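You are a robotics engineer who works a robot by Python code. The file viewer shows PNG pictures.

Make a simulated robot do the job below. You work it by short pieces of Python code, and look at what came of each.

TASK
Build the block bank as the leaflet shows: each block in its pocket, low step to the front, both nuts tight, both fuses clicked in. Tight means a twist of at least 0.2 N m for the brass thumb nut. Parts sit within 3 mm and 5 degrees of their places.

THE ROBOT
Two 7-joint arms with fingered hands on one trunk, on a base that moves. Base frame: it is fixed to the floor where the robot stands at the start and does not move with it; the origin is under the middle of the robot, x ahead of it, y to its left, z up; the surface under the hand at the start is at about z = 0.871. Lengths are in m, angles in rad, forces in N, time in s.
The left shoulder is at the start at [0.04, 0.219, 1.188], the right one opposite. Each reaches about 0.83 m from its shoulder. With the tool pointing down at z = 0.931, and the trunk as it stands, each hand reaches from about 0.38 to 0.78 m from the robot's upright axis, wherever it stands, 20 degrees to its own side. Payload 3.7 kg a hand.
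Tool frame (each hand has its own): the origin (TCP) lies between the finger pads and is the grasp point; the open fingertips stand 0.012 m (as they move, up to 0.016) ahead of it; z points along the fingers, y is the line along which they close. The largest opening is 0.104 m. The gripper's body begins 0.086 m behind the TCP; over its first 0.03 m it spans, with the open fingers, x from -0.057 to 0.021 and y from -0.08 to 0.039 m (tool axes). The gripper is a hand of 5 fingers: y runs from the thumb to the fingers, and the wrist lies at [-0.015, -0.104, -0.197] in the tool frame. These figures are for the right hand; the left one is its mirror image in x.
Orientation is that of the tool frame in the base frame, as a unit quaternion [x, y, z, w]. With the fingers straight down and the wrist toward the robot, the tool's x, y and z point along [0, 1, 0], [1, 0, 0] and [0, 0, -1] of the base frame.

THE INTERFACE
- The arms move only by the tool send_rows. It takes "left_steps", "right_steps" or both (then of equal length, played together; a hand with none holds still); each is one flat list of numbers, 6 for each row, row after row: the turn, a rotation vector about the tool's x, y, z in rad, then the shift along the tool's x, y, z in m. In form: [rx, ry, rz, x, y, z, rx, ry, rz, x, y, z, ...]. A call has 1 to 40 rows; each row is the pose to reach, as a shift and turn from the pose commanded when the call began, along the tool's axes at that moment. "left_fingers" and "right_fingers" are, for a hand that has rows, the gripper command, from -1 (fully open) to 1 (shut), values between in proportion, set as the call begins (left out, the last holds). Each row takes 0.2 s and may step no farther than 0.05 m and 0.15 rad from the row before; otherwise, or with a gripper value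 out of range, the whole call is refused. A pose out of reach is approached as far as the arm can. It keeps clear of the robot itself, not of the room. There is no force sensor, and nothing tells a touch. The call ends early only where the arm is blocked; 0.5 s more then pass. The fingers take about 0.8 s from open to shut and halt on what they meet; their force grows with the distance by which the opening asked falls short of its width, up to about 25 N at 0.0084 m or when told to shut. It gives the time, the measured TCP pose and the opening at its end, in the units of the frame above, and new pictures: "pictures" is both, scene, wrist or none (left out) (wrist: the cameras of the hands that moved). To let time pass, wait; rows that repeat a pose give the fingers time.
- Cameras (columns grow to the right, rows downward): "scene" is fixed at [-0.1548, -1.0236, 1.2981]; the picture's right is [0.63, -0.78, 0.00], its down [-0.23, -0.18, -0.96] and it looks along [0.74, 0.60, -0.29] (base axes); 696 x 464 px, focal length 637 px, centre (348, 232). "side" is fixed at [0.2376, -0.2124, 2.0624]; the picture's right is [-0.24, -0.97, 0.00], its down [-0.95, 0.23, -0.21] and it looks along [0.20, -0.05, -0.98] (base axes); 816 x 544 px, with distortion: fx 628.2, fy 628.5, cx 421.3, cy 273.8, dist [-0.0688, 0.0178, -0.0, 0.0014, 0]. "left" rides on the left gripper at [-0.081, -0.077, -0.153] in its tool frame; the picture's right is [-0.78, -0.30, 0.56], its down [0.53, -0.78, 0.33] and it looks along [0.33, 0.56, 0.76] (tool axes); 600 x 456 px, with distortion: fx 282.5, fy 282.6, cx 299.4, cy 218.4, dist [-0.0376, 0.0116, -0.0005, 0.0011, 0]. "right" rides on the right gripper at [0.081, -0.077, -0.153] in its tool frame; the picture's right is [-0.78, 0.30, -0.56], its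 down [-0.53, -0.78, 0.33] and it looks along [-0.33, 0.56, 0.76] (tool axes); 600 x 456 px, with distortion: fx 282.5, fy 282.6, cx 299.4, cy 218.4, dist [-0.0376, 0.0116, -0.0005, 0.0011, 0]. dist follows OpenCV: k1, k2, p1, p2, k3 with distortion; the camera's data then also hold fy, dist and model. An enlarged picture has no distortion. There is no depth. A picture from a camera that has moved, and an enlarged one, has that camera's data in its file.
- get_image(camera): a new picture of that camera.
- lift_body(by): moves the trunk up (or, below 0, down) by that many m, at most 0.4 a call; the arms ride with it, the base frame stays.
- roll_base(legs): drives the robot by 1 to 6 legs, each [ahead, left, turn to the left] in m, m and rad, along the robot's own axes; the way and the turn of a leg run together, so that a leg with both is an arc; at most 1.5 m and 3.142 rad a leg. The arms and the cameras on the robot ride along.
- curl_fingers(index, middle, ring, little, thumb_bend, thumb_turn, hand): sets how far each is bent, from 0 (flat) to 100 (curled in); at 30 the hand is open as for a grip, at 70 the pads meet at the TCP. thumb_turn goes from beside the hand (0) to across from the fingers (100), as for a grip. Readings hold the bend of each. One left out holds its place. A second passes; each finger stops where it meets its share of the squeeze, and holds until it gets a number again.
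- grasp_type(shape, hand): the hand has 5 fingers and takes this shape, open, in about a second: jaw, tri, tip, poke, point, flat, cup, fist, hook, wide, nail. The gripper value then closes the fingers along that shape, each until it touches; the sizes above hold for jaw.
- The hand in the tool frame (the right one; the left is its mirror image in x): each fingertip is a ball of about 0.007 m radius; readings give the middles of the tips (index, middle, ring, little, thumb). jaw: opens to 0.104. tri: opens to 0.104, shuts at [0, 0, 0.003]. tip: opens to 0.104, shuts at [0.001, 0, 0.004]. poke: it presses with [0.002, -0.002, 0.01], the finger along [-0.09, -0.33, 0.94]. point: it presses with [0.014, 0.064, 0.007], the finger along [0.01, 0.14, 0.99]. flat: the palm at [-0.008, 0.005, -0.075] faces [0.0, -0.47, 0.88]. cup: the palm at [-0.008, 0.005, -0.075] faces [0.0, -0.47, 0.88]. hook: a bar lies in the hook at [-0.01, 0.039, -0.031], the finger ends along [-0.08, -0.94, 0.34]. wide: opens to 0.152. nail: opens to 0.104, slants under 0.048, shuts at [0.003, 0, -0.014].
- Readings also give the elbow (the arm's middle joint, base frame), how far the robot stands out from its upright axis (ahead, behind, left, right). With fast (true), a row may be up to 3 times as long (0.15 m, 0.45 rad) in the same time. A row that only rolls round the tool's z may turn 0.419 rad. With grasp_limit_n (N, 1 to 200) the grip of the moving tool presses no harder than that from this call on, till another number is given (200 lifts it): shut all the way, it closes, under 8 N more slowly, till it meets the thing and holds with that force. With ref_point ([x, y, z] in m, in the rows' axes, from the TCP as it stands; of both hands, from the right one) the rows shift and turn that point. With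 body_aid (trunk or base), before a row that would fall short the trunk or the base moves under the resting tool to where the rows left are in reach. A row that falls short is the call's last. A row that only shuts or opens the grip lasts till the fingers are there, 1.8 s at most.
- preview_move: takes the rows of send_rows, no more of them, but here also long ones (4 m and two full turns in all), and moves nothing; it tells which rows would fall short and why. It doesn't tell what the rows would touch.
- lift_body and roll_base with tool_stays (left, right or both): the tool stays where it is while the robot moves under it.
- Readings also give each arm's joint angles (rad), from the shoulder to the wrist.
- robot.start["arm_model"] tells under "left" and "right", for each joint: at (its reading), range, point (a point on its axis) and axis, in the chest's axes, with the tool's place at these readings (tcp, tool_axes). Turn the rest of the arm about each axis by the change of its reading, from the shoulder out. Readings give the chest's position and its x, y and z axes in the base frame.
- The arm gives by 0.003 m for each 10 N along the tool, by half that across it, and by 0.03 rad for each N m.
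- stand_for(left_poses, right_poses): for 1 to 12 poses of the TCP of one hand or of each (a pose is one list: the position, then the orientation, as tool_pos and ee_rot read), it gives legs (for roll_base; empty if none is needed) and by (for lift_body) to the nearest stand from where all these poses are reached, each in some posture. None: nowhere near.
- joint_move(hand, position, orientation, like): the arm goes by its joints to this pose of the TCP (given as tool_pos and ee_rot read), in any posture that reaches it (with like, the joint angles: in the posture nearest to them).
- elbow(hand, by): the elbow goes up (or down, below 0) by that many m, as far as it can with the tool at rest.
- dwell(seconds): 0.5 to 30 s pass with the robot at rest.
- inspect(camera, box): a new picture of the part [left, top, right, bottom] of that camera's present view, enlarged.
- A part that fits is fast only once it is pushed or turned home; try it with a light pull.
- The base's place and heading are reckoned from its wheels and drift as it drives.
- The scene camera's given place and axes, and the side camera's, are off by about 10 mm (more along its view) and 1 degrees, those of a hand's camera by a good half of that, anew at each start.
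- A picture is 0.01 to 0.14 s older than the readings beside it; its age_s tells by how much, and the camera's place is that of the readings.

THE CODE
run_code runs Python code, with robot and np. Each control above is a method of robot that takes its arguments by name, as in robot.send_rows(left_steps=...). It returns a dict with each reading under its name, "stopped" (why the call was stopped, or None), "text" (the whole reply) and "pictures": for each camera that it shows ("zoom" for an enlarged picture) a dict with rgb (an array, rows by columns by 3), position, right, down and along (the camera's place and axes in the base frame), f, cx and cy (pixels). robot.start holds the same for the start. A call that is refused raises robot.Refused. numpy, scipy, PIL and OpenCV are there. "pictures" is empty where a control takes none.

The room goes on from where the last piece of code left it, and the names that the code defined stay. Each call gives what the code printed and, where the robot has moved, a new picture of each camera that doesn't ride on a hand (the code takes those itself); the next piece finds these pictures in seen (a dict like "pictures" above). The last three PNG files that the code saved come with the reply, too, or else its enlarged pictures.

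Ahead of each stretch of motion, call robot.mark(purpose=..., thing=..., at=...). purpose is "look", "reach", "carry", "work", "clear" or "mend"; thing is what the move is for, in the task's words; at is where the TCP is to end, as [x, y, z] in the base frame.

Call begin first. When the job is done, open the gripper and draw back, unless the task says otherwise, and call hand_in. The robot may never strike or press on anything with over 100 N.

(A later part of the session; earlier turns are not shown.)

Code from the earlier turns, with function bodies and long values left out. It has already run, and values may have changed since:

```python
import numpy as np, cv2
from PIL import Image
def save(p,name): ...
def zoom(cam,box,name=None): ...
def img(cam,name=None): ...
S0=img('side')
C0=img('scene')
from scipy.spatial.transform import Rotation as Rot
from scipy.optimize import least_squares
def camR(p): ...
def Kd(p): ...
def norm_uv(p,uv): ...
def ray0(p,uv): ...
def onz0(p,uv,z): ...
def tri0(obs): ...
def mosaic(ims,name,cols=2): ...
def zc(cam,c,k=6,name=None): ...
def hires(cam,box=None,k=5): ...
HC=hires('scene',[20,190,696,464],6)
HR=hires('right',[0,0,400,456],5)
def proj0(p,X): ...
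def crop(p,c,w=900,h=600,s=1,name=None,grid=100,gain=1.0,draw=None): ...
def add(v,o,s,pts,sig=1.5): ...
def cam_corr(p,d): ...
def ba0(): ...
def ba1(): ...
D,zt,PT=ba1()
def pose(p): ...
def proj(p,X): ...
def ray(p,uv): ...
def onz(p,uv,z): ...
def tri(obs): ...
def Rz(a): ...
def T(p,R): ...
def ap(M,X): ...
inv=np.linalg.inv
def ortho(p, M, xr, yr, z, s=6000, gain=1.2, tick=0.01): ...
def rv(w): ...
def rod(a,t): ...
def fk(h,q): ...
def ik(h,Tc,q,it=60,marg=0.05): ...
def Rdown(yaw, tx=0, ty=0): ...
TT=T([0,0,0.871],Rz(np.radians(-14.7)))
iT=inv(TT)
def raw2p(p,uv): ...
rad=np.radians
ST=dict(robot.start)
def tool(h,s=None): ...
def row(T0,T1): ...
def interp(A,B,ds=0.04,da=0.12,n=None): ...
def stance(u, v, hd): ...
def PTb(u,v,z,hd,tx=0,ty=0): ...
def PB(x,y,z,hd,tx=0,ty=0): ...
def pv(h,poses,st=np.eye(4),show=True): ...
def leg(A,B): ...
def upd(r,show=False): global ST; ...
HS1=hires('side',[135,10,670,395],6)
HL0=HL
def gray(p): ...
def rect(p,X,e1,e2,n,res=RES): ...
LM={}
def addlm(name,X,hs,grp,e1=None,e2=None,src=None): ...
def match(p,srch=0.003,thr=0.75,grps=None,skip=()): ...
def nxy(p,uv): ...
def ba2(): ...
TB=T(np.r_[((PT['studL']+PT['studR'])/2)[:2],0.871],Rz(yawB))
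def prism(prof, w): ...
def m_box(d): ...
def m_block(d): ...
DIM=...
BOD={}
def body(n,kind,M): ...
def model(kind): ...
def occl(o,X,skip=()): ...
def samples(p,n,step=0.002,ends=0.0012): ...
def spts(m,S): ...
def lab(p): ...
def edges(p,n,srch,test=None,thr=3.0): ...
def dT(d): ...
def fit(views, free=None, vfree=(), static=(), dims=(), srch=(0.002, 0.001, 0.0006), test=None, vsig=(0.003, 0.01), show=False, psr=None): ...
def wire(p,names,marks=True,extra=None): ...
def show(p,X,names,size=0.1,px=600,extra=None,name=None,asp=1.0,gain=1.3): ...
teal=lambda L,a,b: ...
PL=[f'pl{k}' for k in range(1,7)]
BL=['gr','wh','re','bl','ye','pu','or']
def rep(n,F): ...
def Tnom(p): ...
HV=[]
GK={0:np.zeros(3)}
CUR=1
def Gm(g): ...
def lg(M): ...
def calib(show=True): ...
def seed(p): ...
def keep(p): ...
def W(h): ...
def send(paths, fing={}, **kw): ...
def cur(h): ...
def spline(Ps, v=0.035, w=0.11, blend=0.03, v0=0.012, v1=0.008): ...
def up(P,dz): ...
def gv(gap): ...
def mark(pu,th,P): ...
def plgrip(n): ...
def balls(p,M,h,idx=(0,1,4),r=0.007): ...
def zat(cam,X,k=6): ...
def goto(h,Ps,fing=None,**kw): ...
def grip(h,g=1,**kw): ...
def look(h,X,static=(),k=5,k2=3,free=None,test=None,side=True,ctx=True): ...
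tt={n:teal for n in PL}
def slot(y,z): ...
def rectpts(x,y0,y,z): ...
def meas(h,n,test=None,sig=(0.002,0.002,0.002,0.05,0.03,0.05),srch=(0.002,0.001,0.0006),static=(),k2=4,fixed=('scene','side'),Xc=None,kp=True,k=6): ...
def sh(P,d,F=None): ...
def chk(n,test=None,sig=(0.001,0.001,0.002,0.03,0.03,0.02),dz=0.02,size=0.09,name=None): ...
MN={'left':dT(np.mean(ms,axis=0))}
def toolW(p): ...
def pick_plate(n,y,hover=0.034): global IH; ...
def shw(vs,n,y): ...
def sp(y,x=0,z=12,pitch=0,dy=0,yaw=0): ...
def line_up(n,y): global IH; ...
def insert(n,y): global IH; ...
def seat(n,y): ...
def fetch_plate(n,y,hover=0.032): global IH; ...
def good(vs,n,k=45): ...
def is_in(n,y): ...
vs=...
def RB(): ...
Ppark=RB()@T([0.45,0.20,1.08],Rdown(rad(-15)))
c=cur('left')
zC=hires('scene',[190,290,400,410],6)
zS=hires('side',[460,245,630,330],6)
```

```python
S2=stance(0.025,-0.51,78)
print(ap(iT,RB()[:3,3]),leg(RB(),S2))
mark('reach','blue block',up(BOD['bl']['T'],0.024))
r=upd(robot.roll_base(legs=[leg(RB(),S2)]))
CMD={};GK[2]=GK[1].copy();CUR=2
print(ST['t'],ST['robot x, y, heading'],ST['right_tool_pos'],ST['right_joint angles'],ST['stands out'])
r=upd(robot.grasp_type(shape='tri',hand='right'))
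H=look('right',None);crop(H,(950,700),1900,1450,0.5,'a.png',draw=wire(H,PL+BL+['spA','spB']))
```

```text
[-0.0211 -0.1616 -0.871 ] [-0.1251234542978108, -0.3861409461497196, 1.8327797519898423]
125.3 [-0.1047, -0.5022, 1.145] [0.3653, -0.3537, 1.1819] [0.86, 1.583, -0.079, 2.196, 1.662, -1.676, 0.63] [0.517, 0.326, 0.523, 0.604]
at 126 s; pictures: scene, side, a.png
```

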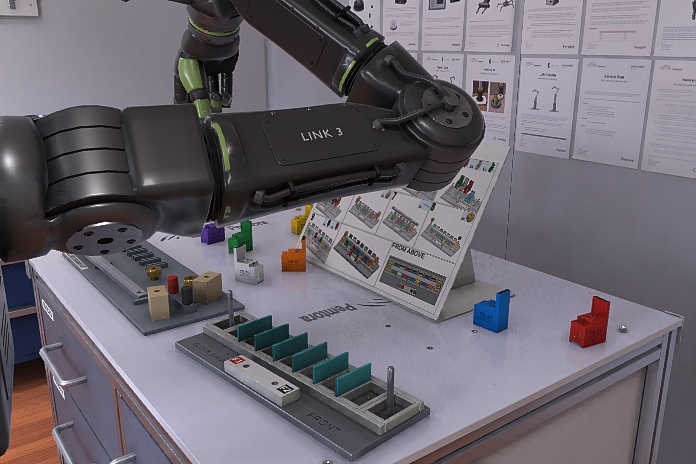

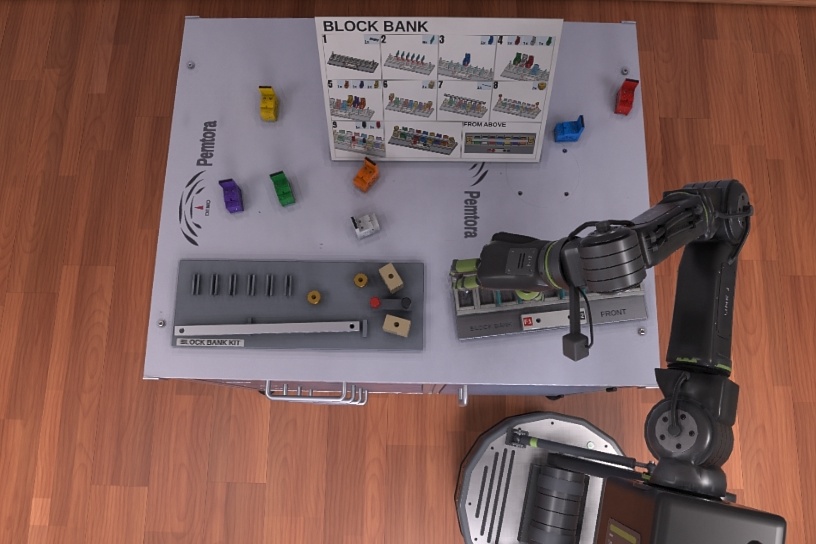

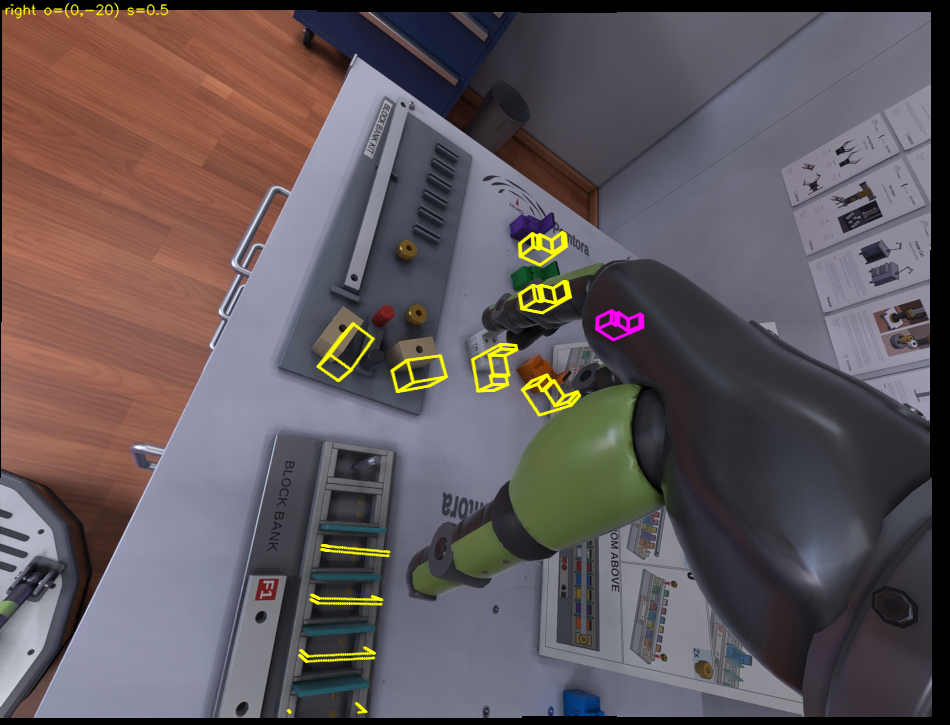

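```python
MN['right']=dT(np.mean([lg(inv(H['tool'])@Tnom(H)),lg(inv(tool('right',robot.start))@Tnom(HR)),lg(dT(np.r_[[0.082,-0.0767,-0.1534],np.array([-0.6737,0.6722,2.5064])]))],axis=0));print(lg(MN['right']),lg(inv(H['tool'])@Tnom(H)))
def coarse(H,pairs):
    def res(g):
        GK[CUR]=g;seed(H);return np.concatenate([proj(H,X)[0]-uv for X,uv in pairs])
    s=least_squares(res,GK[CUR],x_scale=0.01);res(s.x);print('coarse',s.x,np.round(s.fun,1))
f=lambda u,v:np.array([u/0.5,v/0.5-20])
coarse(H,[(PT['hF1'],f(261,617)),(PT['t1'],f(496,609)),(PT['spB'],f(343,328)),(PT['barR'],f(354,277)),(PT['barL'],f(403,104)),(PT['nutA'],f(407,249))])
fit([H],vfree=[H],static=PL,srch=(0.004,0.002,0.001,0.0006),show=True,test=tt,vsig=(0.005,0.01));keep(H)
print('stand',ap(iT,RB()[:3,3]),np.degrees(lg(iT@RB())[5]))
def pvw(h,Ps):
    T0=CMD.get(h) if CMD.get(h) is not None else tool(h);Gi=inv(Gm(GK[CUR]))
    r=robot.preview_move(**{h+'_steps':[float(x) for P in Ps for x in row(T0,Gi@P)]});print(r['text'].split('\n')[0]);return r
def blgrip(n,rev=False,ty=0,z=0.0275): return BOD[n]['T']@T([0,0,z],Rdown(np.pi if rev else 0,0,rad(ty)))
def pocket(y,z=0.0124): return TB@T([0,y,z],np.eye(3))
for ty in (0,-4,-8,-12):
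    Pg=blgrip('bl',True,ty);IH=inv(Pg)@BOD['bl']['T']
    print(ty);pvw('right',[PTb(0.72,-0.42,0.16,94),up(Pg,0.07),Pg,up(Pg,0.07),PTb(0.68,-0.42,0.13,140),pocket(0,0.085)@inv(IH),pocket(0)@inv(IH)])
# refine the spacers, bar and leaflet edge from the first maps
DIM['spacer']=np.array([0.0457,0.0267,0.0398])
for n in ('spA','spB'): BOD[n]['T']=up(BOD[n]['T'],0.002)
fit([HC,HS1,HR],{n:[0.001,0.001,0.001,0.0005,0.0005,0.01] for n in ['spA','spB']},dims=['spacer'],show=True,srch=(0.001,0.0006));print(DIM['spacer']);rep('spA',TT);rep('spB',TT)
mosaic([show(HC,BOD['spB']['T'][:3,3]+[0,0,0.02],['spB','bar'],0.11),show(HC,PT['barL'],['spB','bar'],0.06)],'a.png')
```

```text
[ 0.0823 -0.0771 -0.1525 -0.6746  0.6729  2.5067] [ 0.0818 -0.0768 -0.1525 -0.6752  0.674   2.5051]
coarse [ 0.0176  0.0028 -0.0234] [ 0.3 -0.5 -1.5 -0.9 -0.7  0.9 -0.5  1.5 -1.4  2.1  2.2 -1.8]
right/pl3:70/81 right/pl4:58/64 right/pl5:39/48 right/pl6:45/77
right marks 44 med mm 0.3
dL [ 0.0034 -0.0003 -0.0031 -0.0016  0.0052  0.0093] dR [-0.0039 -0.001   0.0026 -0.0048 -0.0029 -0.0034] G [ 0.0175  0.0034 -0.0219]
[[ 0.47  0.6  -0.13 -0.03 -2.35 -0.5 ]
 [-0.3  -0.27  0.41  0.95 -1.95  0.34]
 [-0.32 -0.66 -0.15 -1.24 -0.3  -0.15]
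 [ 1.25 -0.21  0.26  0.22 -0.56 -0.05]
 [-0.03 -0.57 -0.01 -0.83 -1.64 -0.14]
 [-0.    0.    0.74  2.36  0.32  0.  ]]
stand [ 0.0307 -0.5049 -0.871 ] 79.04717605125748
0
right hand would fall short: row 3 (row 3: joint 4, 5 at its end (1 is at the shoulder); short by 0.035 m and 0.0 rad; another posture of the arm reaches the last pose; with body_aid the robot looks for a place from which the rows are in reach)
-4
every row is in reach
-8
every row is in reach
-12
every row is in reach
scene/spA:144/162 scene/spB:121/162 side/spA:152/161 side/spB:127/155 right/spA:107/118 right/spB:120/162
[0.0457 0.0268 0.0396]
spA [526.48 -81.85   8.37] [-0.01 -0.   31.7 ]
spB [435.99 -94.97   8.41] [-0.01 -0.   75.59]
at 126 s; pictures: scene, side, a.png
```

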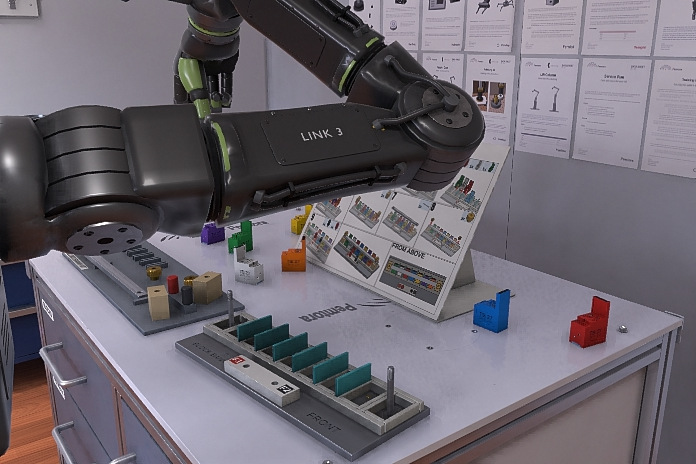

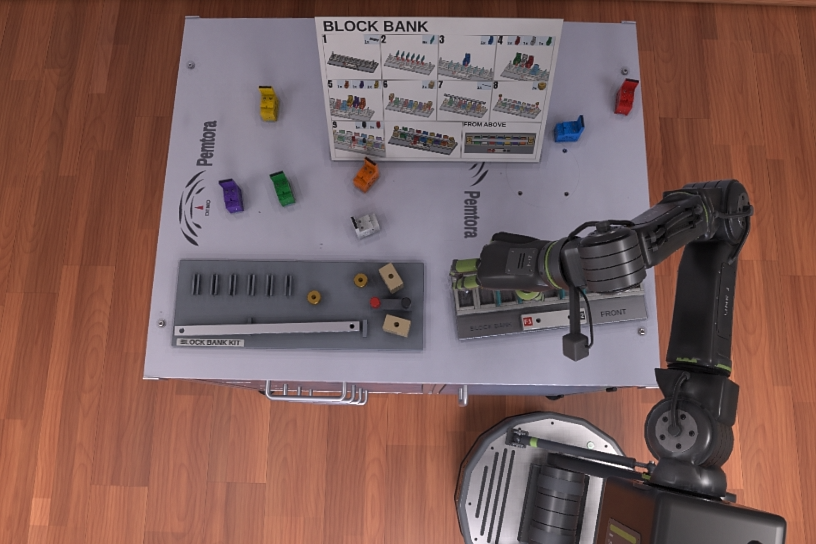

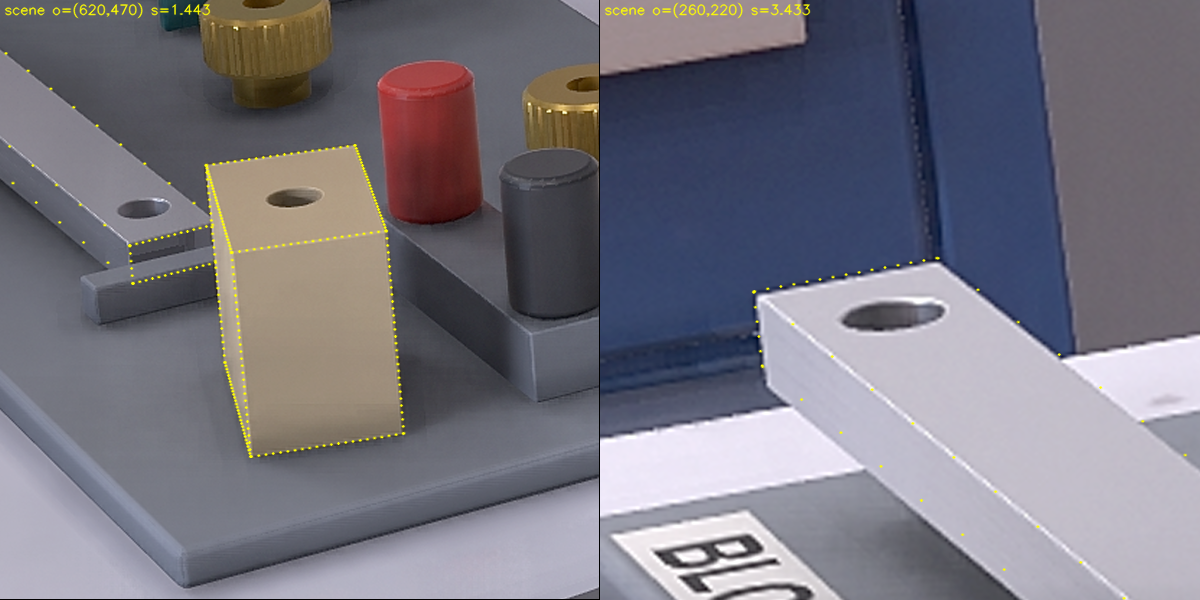

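```python
for n,l in LM.items():
    if l['grp']=='kit': l['X']=onz(HS1,l['uv'],0.8793);l['t']=rect(HS1,l['X'],l['e1'],l['e2'],l['n'])
DIM['bar']=np.array([0.0177,0.3485,0.0097]);BOD['bar']['T']=BOD['bar']['T']@T([0,0,-0.0017],np.eye(3))
fit([HC,HS1,HR,HL0],{'bar':[0.001,0.001,0.001,0.005,0.02,0.005]},dims=['bar'],show=True,srch=(0.0015,0.001,0.0006));print(DIM['bar']);rep('bar',TT)
fit([H],vfree=[H],static=PL,srch=(0.002,0.001,0.0006),show=True,test=tt,vsig=(0.005,0.01));HV.pop();keep(H)
Pg=blgrip('bl',True,-6);mark('reach','blue block',Pg)
Ph=sh(Pg,(0,-22,55),TT)
Pv=Ph.copy();Pv[:3,3]=ap(TT,[0.70,-0.465,0.15])
goto('right',[Pv,Ph],gv(0.057),blend=0.08)
print(ST['right_fingertips'],ST['right_bend'],ST['right_joint angles'],ST['right_elbow'])
H=look('right',None,k2=4);fit([H],vfree=[H],static=['bl'],srch=(0.004,0.002,0.001,0.0006),show=True);keep(H)
M=toolW(H);print('tool vs cmd',lg(inv(cur('right'))@M)*1000)
X=ap(M,[0,0.02,-0.02]);zC=zat('scene',X,4);zS=zat('side',X,5)
mosaic([show(p,X,['bl'],0.16,px=700,extra=balls(p,M,'right'),gain=1.6) for p in(H,zC,zS)],'a.png')
```

```text
scene/bar:108/112 side/bar:76/104 right/bar:48/50 left/bar:51/54
[0.0178 0.3478 0.0096]
bar [426.97 150.67  14.86] [ 2.26 -0.93  3.  ]
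right/pl3:71/81 right/pl4:61/66 right/pl5:41/48 right/pl6:44/77
right marks 44 med mm 0.1
dL [ 0.0034 -0.0003 -0.0031 -0.0016  0.0052  0.0093] dR [-0.0036 -0.001   0.0023 -0.0039 -0.0037 -0.0024] G [ 0.0181  0.0027 -0.0218]
[[ 0.47  0.6  -0.13 -0.03 -2.35 -0.5 ]
 [-0.3  -0.27  0.41  0.95 -1.95  0.34]
 [-0.32 -0.66 -0.15 -1.24 -0.3  -0.15]
 [ 1.25 -0.21  0.26  0.22 -0.56 -0.05]
 [-0.03 -0.57 -0.01 -0.83 -1.64 -0.14]
 [-0.    0.    0.39  1.02 -0.9   0.  ]]
right t 130.3 meas-cmd mm [-0.42  0.68  0.2 ] mrad [0.  0.3 3.5] gap 0.0561
[[0.0082, 0.0356, 0.0043], [-0.0082, 0.0345, 0.0039], [-0.0247, -0.0074, -0.0548], [-0.0362, -0.0081, -0.062], [-0.0006, -0.0355, 0.0033]] [48.0, 48.0, 95.0, 96.0, 49.0, 100.0] [1.716, 1.761, -1.829, 0.648, 2.29, -1.306, -1.545] [0.376, -0.7276, 1.1776]

right marks 73 med mm 0.07
dL [ 0.0035 -0.0004 -0.0031 -0.0016  0.0052  0.0093] dR [-0.0032 -0.0012  0.0028 -0.0042 -0.004  -0.0014] G [ 0.0165  0.0021 -0.0198]
[[-0.3  -0.28  0.42  0.95 -1.95  0.36]
 [-0.31 -0.67 -0.15 -1.24 -0.3  -0.12]
 [ 1.26 -0.22  0.26  0.22 -0.56 -0.02]
 [-0.03 -0.57 -0.01 -0.83 -1.64 -0.12]
 [-0.42  0.53  0.3   1.31 -0.25  1.14]
 [ 0.42 -0.53  0.24 -0.23 -1.57  0.43]]
tool vs cmd [-1.7428  0.4281  0.3467 -0.9838  1.5446 -0.8012]
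at 130 s; pictures: scene, side, a.png
```

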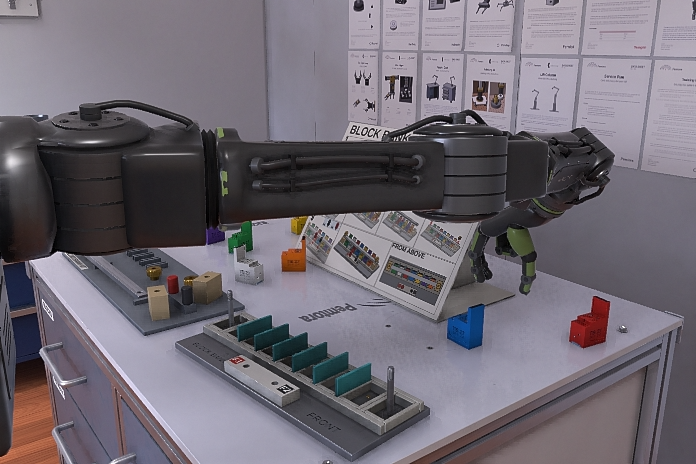

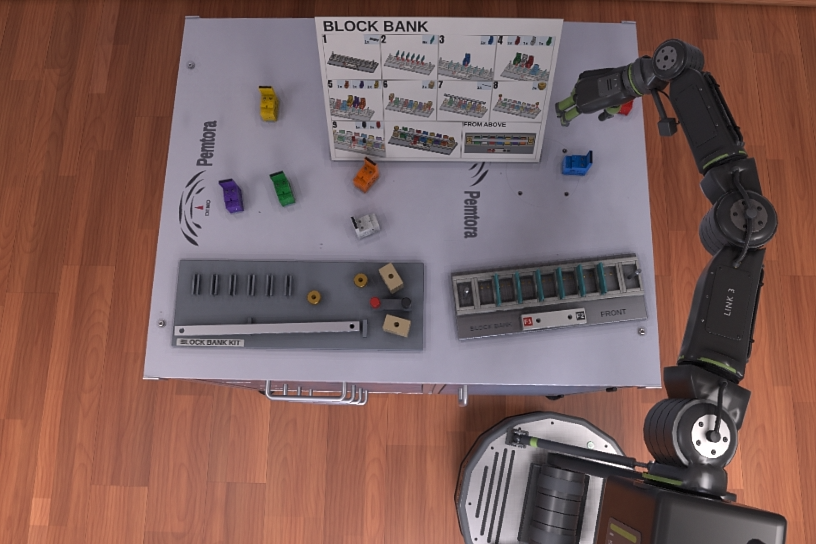

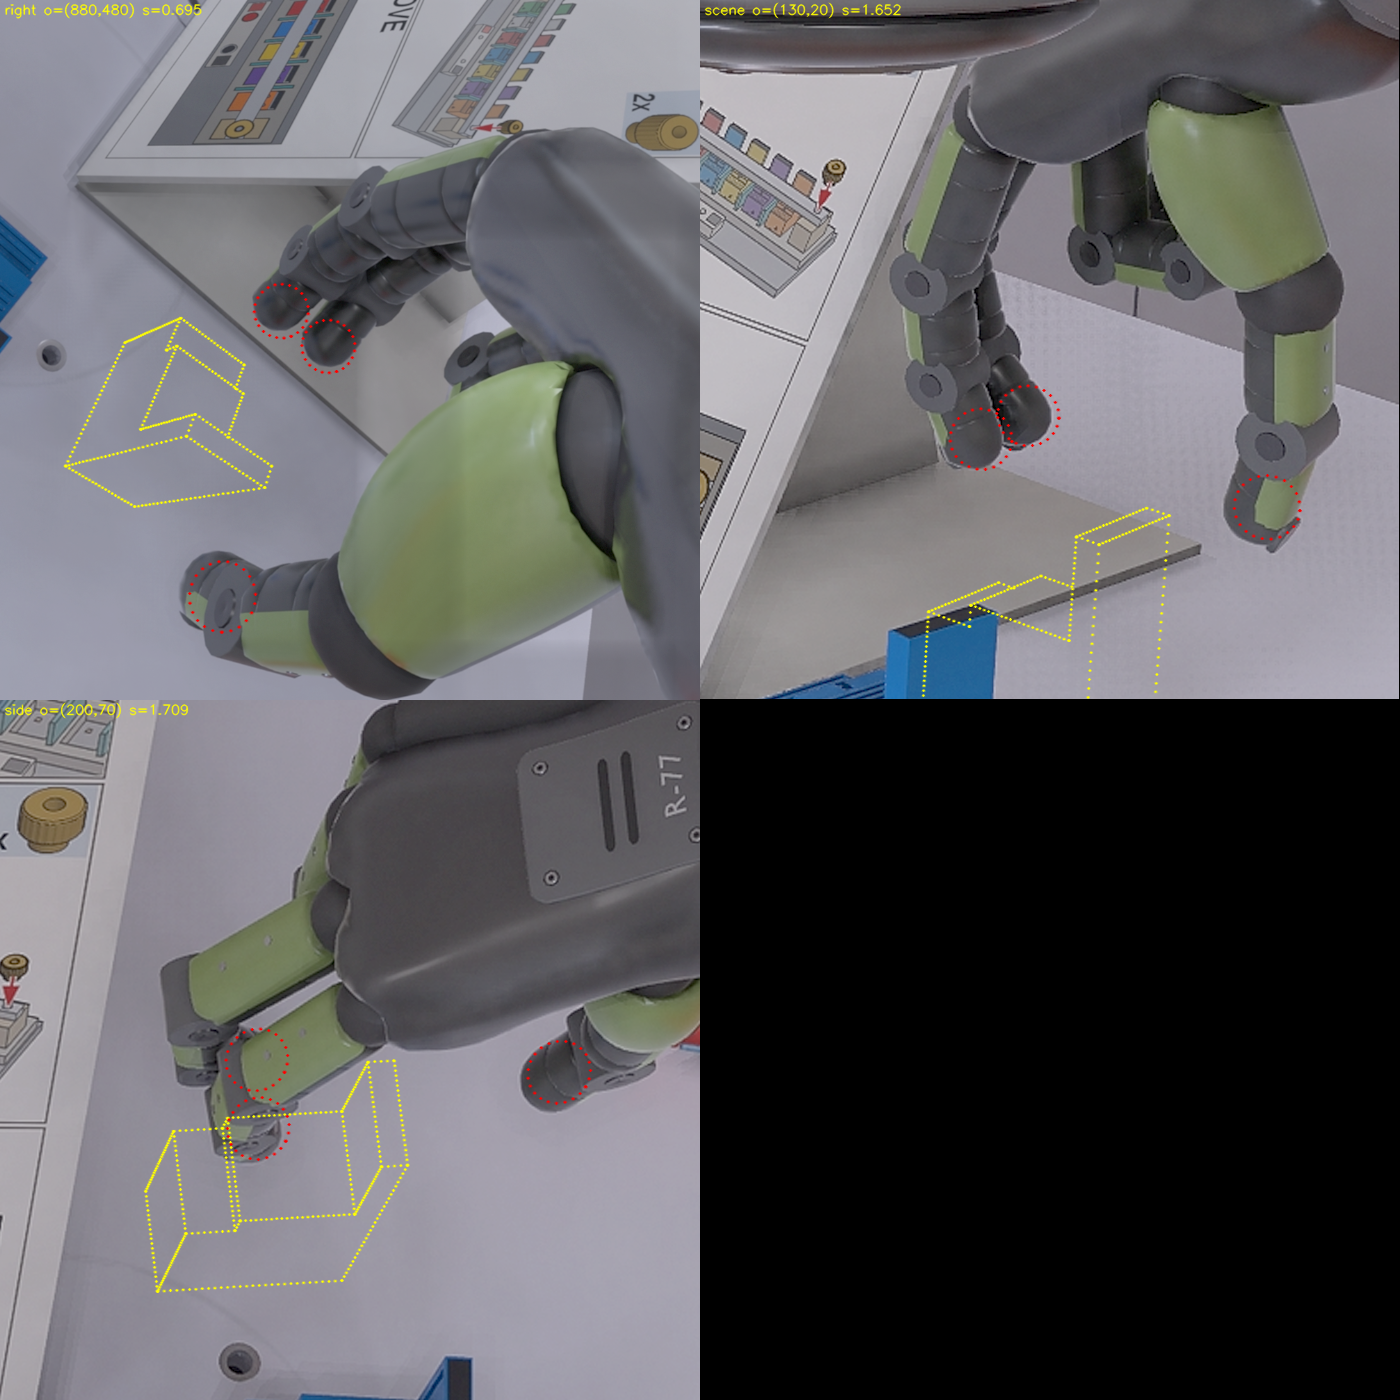

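```python
Sn=img('side');Sn['cam']='side';Cn=img('scene');Cn['cam']='scene'
X,e=tri([(Sn,raw2p(Sn,(589,156))),(Cn,(476,306))]);print(ap(iT,X),e)
old=BOD['bl']['T'].copy();BOD['bl']['T'][:2,3]+=(X-ap(old,[0.02,0,0.064]))[:2]
X=BOD['bl']['T'][:3,3]+[0,0,0.03];zC=zat('scene',X);zS=zat('side',X)
fit([zC,zS],{'bl':[0.005,0.005,0.0002,0.0005,0.0005,0.1]},srch=(0.005,0.003,0.002,0.001,0.0006),show=True);rep('bl',TT)
mosaic([show(p,X,['bl'],0.1,px=500) for p in(zC,zS)],'a.png')
d=np.abs(cv2.GaussianBlur(Sn['rgb'].astype(np.float32),(0,0),1)-cv2.GaussianBlur(S0['rgb'].astype(np.float32),(0,0),1)).max(2)
Image.fromarray((d*3).clip(0,255).astype(np.uint8)).save('b.png')
```

```text
[ 0.7684 -0.4592  0.0623] [0.2, 0.2]
scene/bl:178/204 side/bl:202/235
bl [ 766.75 -442.47    0.04] [ -0.01  -0.01 -92.37]
at 130 s; pictures: a.png, b.png
```

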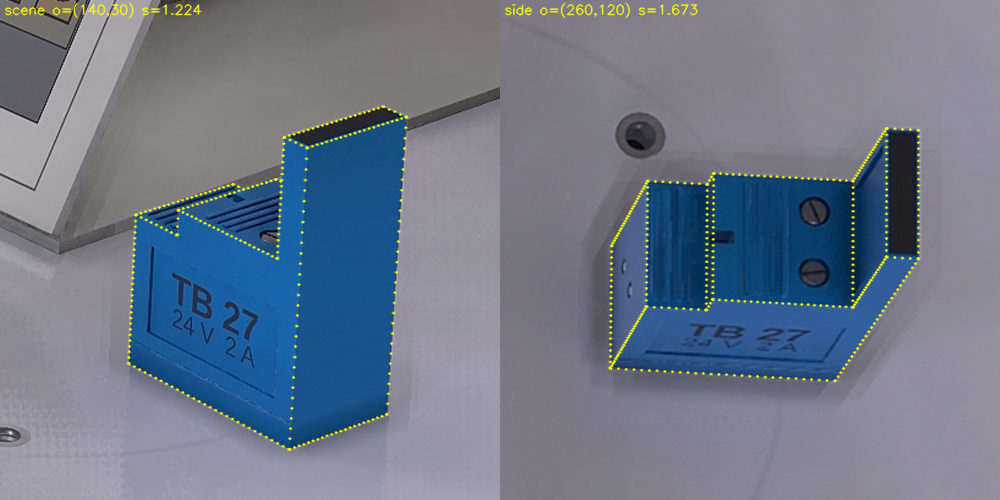

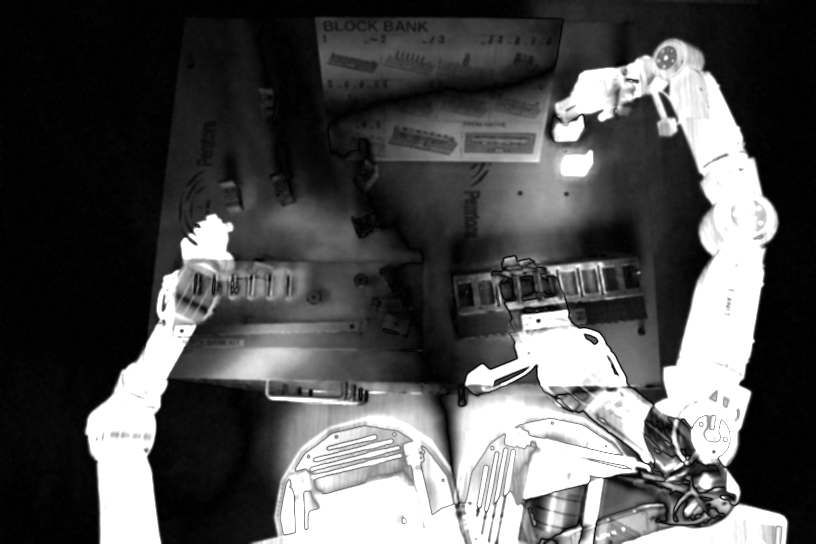

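```python
Pg=blgrip('bl',True,0);mark('reach','blue block',Pg)
pvw('right',[up(Pg,0.06),Pg])
goto('right',[up(Pg,0.062),up(Pg,0.022)],blend=0.03)
def pre(h,n,Pg,static=(),test=None,k2=3,sig=(0.002,0.002,0.0002,0.0005,0.0005,0.03)):
    H=look(h,None,k2=k2);X=BOD[n]['T'][:3,3]+[0,0,0.02];zC=zat('scene',X);zS=zat('side',X)
    fit([H],vfree=[H],static=static,srch=(0.003,0.0015,0.0007),show=True,test=test);HV.append((h,CUR,Tnom(H),T(*pose(H))))
    B0=BOD[n]['T'].copy();fit([H,zC,zS],{n:list(sig)},show=True,test=test)
    print('part moved',lg(inv(B0)@BOD[n]['T'])*1000);M=toolW(H);print('tool vs cmd',lg(inv(cur(h))@M)*1000)
    mosaic([show(p,X+[0,0,0.015],[n],0.11,px=480,extra=balls(p,M,h),gain=1.5) for p in(H,zC)],'a.png')
    return M
M=pre('right','bl',Pg)
```

```text
every row is in reach
right t 132.6 meas-cmd mm [-0.13 -1.47  1.16] mrad [ 0.2 -0.2  3.4] gap 0.0561

right marks 57 med mm 0.06
right/bl:165/205 scene/bl:162/188 side/bl:183/234
part moved [ 0.0155 -0.079   0.0041 -0.0171 -0.0812 -0.5093]
tool vs cmd [-1.0343  0.0738 -0.8301 -0.1166 -2.4486 -1.0422]
at 133 s; pictures: scene, side, a.png
```

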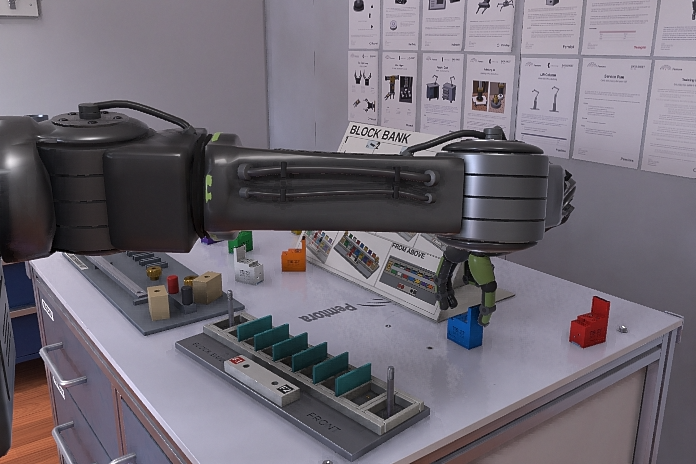

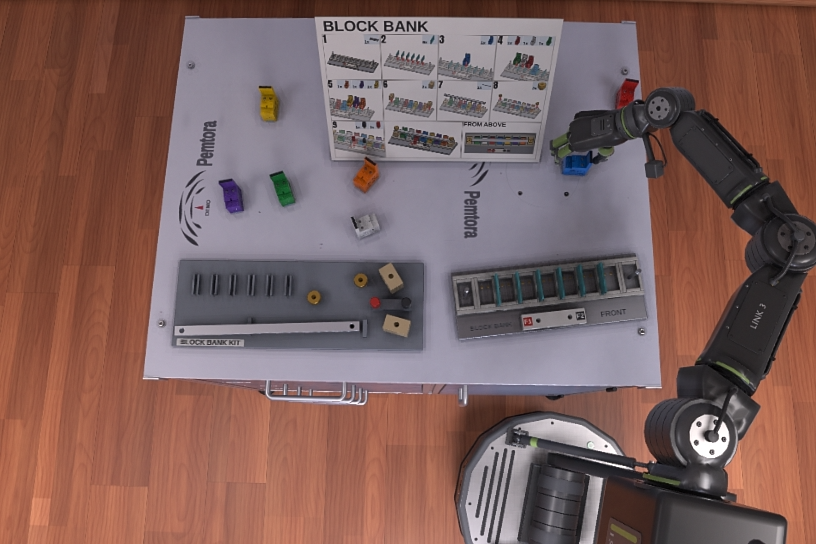

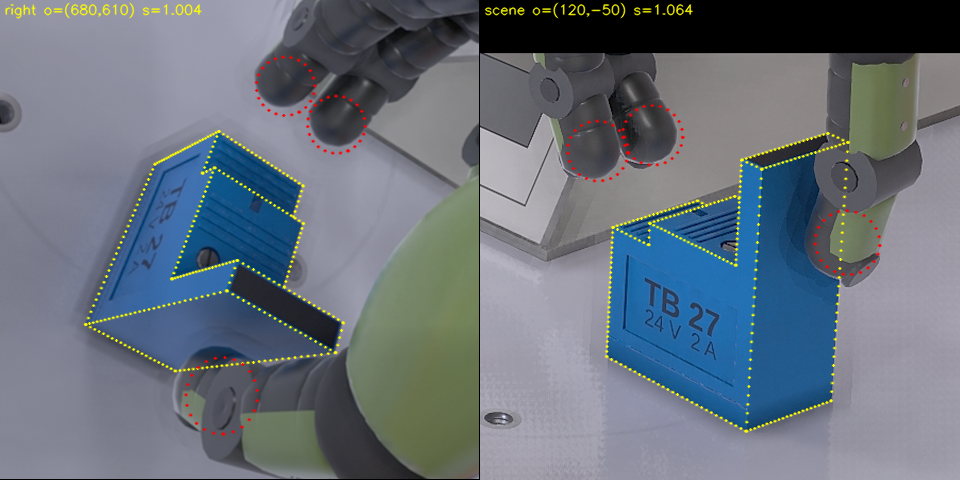

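```python
def take(h,n,Pg,M,F=20,test=None):
    global IH
    corr=inv(M)@cur(h);corr[:3,:3]=np.eye(3)
    goto(h,[Pg@corr]);grip(h,1,grasp_limit_n=F);print(ST[h+'_fingertips'])
    IH=inv(cur(h))@BOD[n]['T']
    vs=meas(h,n,test,srch=(0.003,0.0015,0.0007),k2=3,Xc=BOD[n]['T'][:3,3]+[0,0,0.025])
    IH=inv(cur(h))@BOD[n]['T'];X=BOD[n]['T'][:3,3]+[0,0,0.03]
    mosaic([show(p,X,[n],0.11,px=480,gain=1.5) for p in vs[:2]],'a.png');return vs
vs=take('right','bl',Pg,M);calib()
```

```text
right t 133.5 meas-cmd mm [ 0.09 -0.18  1.39] mrad [ 1.9 -2.4  3.4] gap 0.0561
right t 134.6 meas-cmd mm [-0.91 -0.98  1.09] mrad [ 0.2 -0.2  3.4] gap 0.0404
[[0.0091, 0.0268, 0.004], [-0.0086, 0.0275, 0.0037], [-0.0252, -0.0067, -0.0582], [-0.0355, -0.0078, -0.0642], [0.0, -0.0279, 0.0034]]

right marks 50 med mm 0.06
right/bl:145/161 scene/bl:149/173 side/bl:116/185
bl [236.82 -91.5    0.3 ] [  0.05   0.06 -99.84]
bl [-0.05  0.59 27.24] [179.92  -0.09 -89.77]
dL [ 0.0035 -0.0004 -0.0031 -0.0016  0.0052  0.0093] dR [-0.0036 -0.001   0.0031 -0.0046 -0.0033 -0.0005] G [ 0.017   0.0015 -0.0193]
[[ 1.26 -0.22  0.26  0.22 -0.56 -0.04]
 [-0.03 -0.57 -0.01 -0.83 -1.64 -0.13]
 [ 0.2  -0.03 -0.19  1.53 -0.53  0.58]
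 [ 1.25 -0.95 -0.24  0.17 -1.79 -0.09]
 [-0.38  0.24  1.24  0.22 -0.24  0.56]
 [-1.06  0.74  0.31 -1.13  1.06  1.52]]
at 135 s; pictures: scene, side, a.png
```

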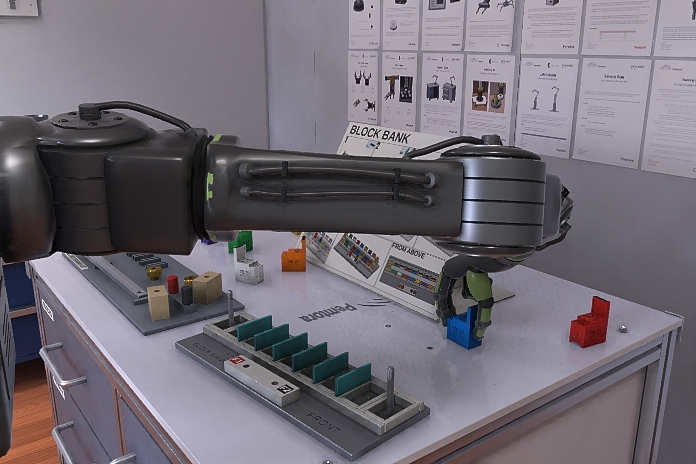

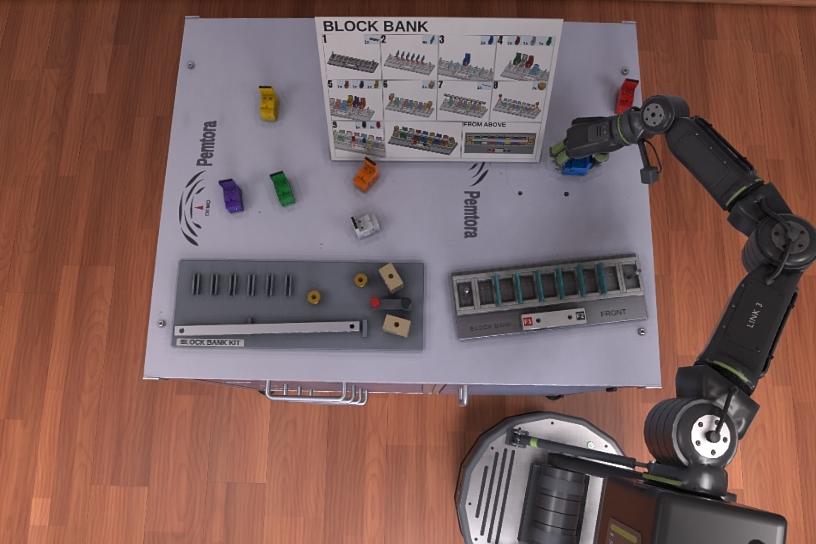

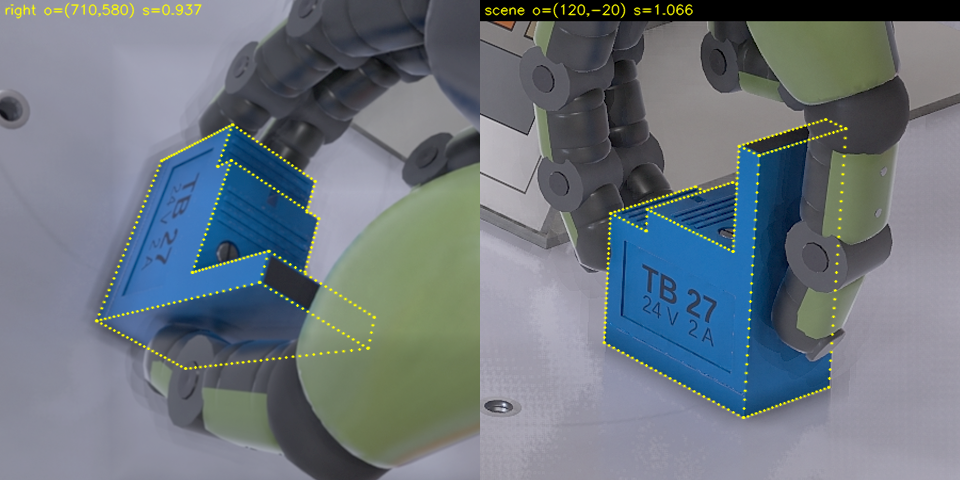

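```python
NAME=dict(bl='blue block',re='red block',wh='white block',gr='green block',ye='yellow block',pu='purple block',spA='spacer',spB='spacer');NAME['or']='orange block'
def shp(vs,n,y,dz=0.018):
    X=BOD[n]['T'][:3,3]+[0,0,dz]
    mosaic([show(p,X,[n],0.1,px=480,extra=rectpts(0.0236,y,0.0141,0.0236),gain=1.4) for p in vs[:2]],'a.png')
def msr(h,n,y,test=None,**kw):
    global IH
    vs=meas(h,n,test,static=PL,Xc=(cur(h)@IH)[:3,3]+[0,0,0.025],**kw);IH=inv(cur(h))@BOD[n]['T'];shp(vs,n,y);return vs
mark('carry','blue block',pocket(0)@inv(IH))
c=cur('right');Ph=sp(0,0,31)@inv(IH);b=up(Ph,0.04)
path=spline([c,up(c,0.065),b,Ph],blend=0.04);r=pvw('right',path)
if r['text'].startswith('every'):
    send({'right':path});print(ST['right_joint angles'],ST['right_elbow'],ST['right_fingertips'])
    vs=msr('right','bl',0,tt,srch=(0.004,0.002,0.001,0.0006))
```

```text
every row is in reach
right t 139.3 meas-cmd mm [0.12 0.14 1.59] mrad [ 2.5 -0.4 -3.5] gap 0.0377
[1.555, 1.824, -1.761, 1.824, 2.129, -1.595, -1.941] [0.3635, -0.7482, 1.1851] [[0.0091, 0.0268, 0.004], [-0.0075, 0.0271, 0.0041], [-0.0261, -0.0041, -0.0659], [-0.0373, -0.0051, -0.071], [0.0, -0.0279, 0.0034]]
right/pl1:67/71 right/pl2:72/74 right/pl3:54/64 right/pl5:1/2 right/pl6:28/32
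right marks 7 med mm 0.03
right/bl:134/151 scene/bl:158/186 side/bl:14/42
bl [ 0.87  2.44 30.98] [-0.01 -0.24 -0.27]
bl [-0.19  0.6  27.86] [-180.      0.09  -89.7 ]
at 139 s; pictures: scene, side, a.png
```

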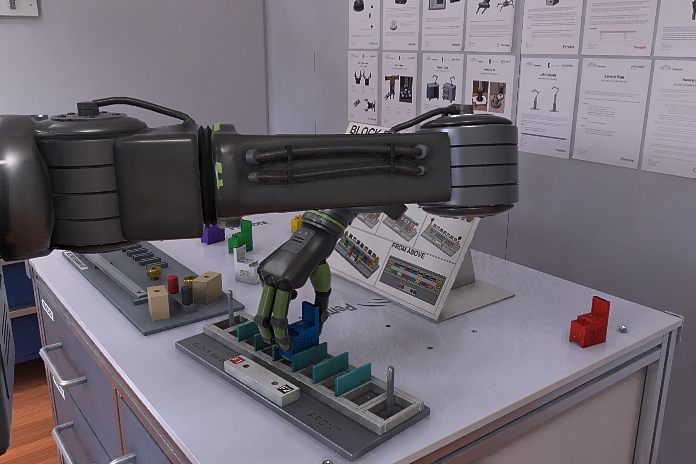

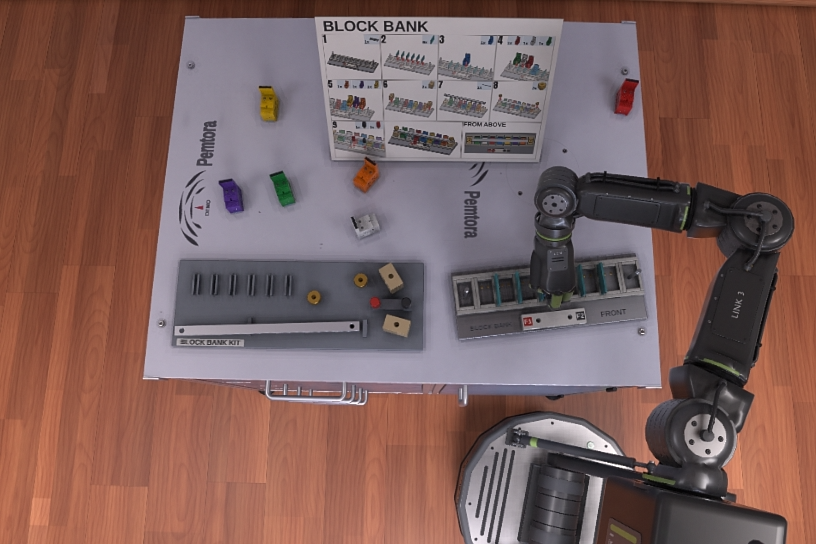

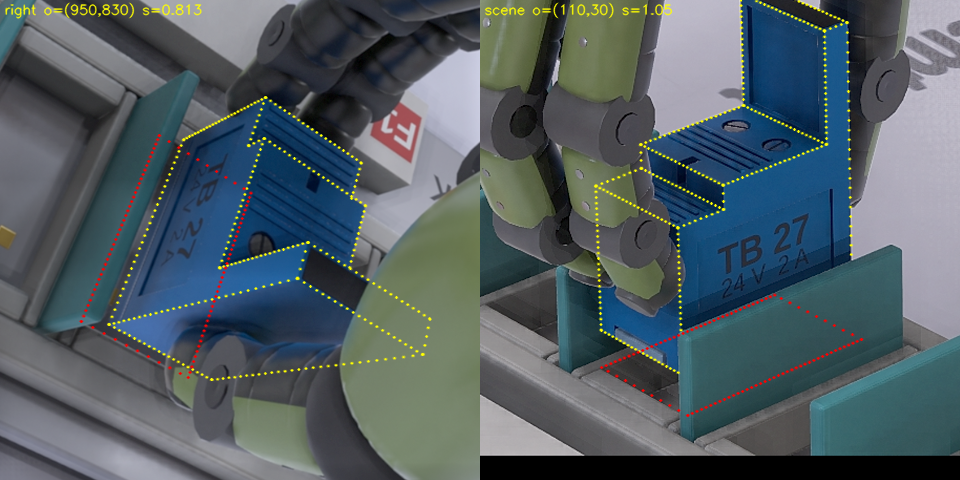

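```python
def lineb(h,n,y,z=26,**kw):
    send({h:interp(cur(h),sp(y,0,z)@inv(IH),n=3)});return msr(h,n,y,tt,**kw)
vs=lineb('right','bl',0)
```

```text
right t 140.2 meas-cmd mm [ 0.23 -0.81  1.27] mrad [ 1.9 -4.4  1.7] gap 0.0377
right/pl1:70/74 right/pl2:66/74 right/pl3:55/64 right/pl5:0/2 right/pl6:31/35
right marks 10 med mm 0.03
right/bl:110/127 scene/bl:154/176 side/bl:27/66
bl [ 0.57  0.37 26.11] [ 0.17 -0.09  0.21]
bl [-0.3   0.63 28.02] [-179.86   -0.03  -89.67]
at 140 s; pictures: scene, side, a.png
```

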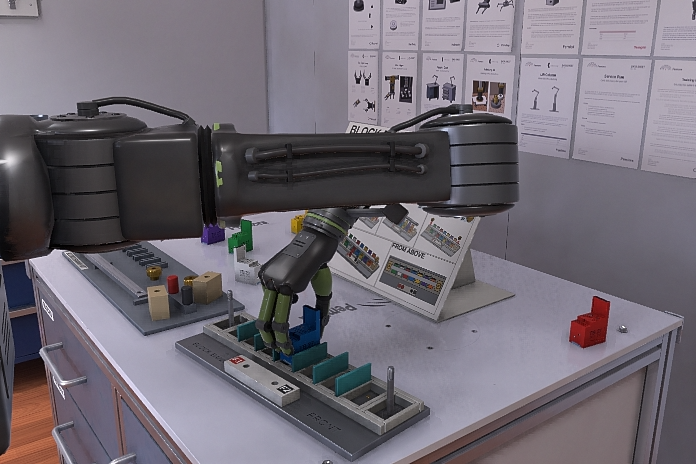

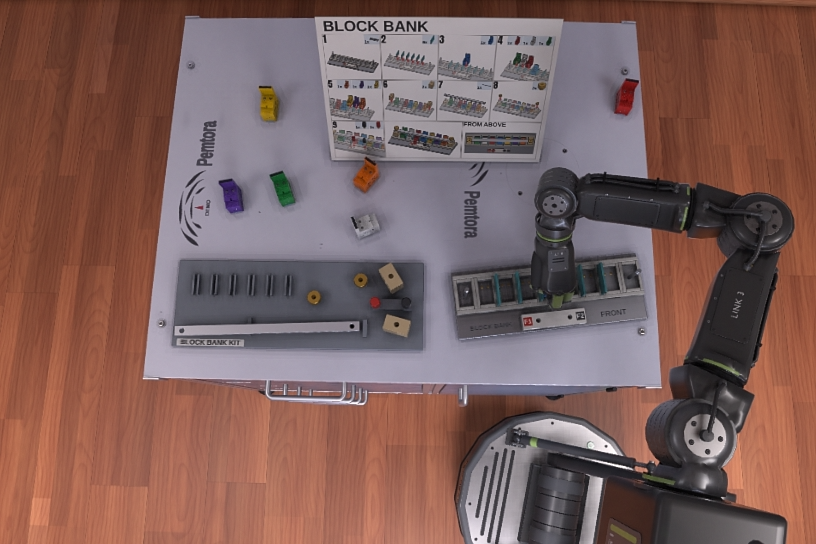

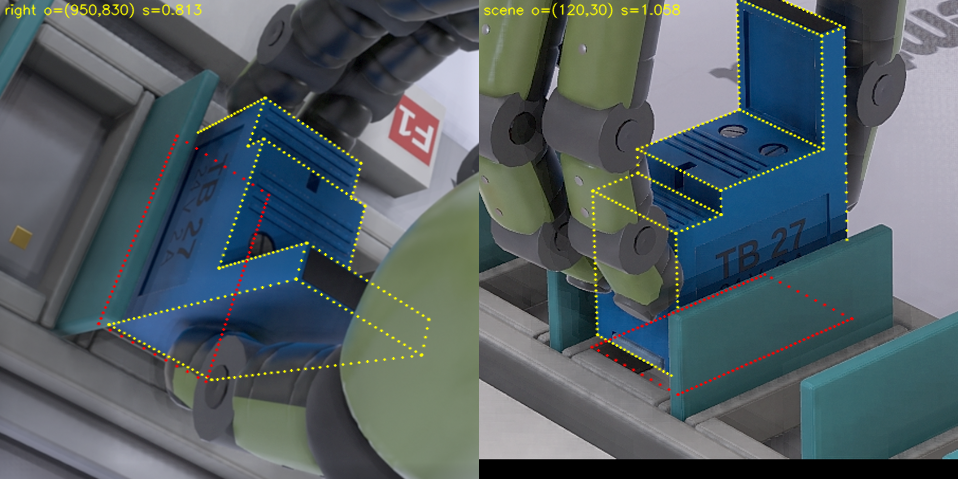

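```python
def insb(h,n,y,zs=(25.3,24,22.5,20.5,18.5)):
    send({h:[sp(y,-0.1,z)@inv(IH) for z in zs]});return msr(h,n,y,tt,srch=(0.004,0.002,0.001,0.0006),sig=(0.002,0.002,0.004,0.05,0.06,0.05))
vs=insb('right','bl',0)
```

```text
right t 141.7 meas-cmd mm [-0.1  -0.3   0.47] mrad [ 4.6 -6.3  5.5] gap 0.0377
right/pl1:67/72 right/pl2:75/78 right/pl3:56/71 right/pl4:8/10 right/pl5:1/1 right/pl6:34/41
right marks 10 med mm 0.04
right/bl:87/102 scene/bl:135/154 side/bl:14/36
bl [ 0.11 -0.41 18.13] [ 0.13 -0.17  0.2 ]
bl [-0.27  0.55 27.8 ] [-179.86    0.09  -89.7 ]
at 142 s; pictures: scene, side, a.png
```

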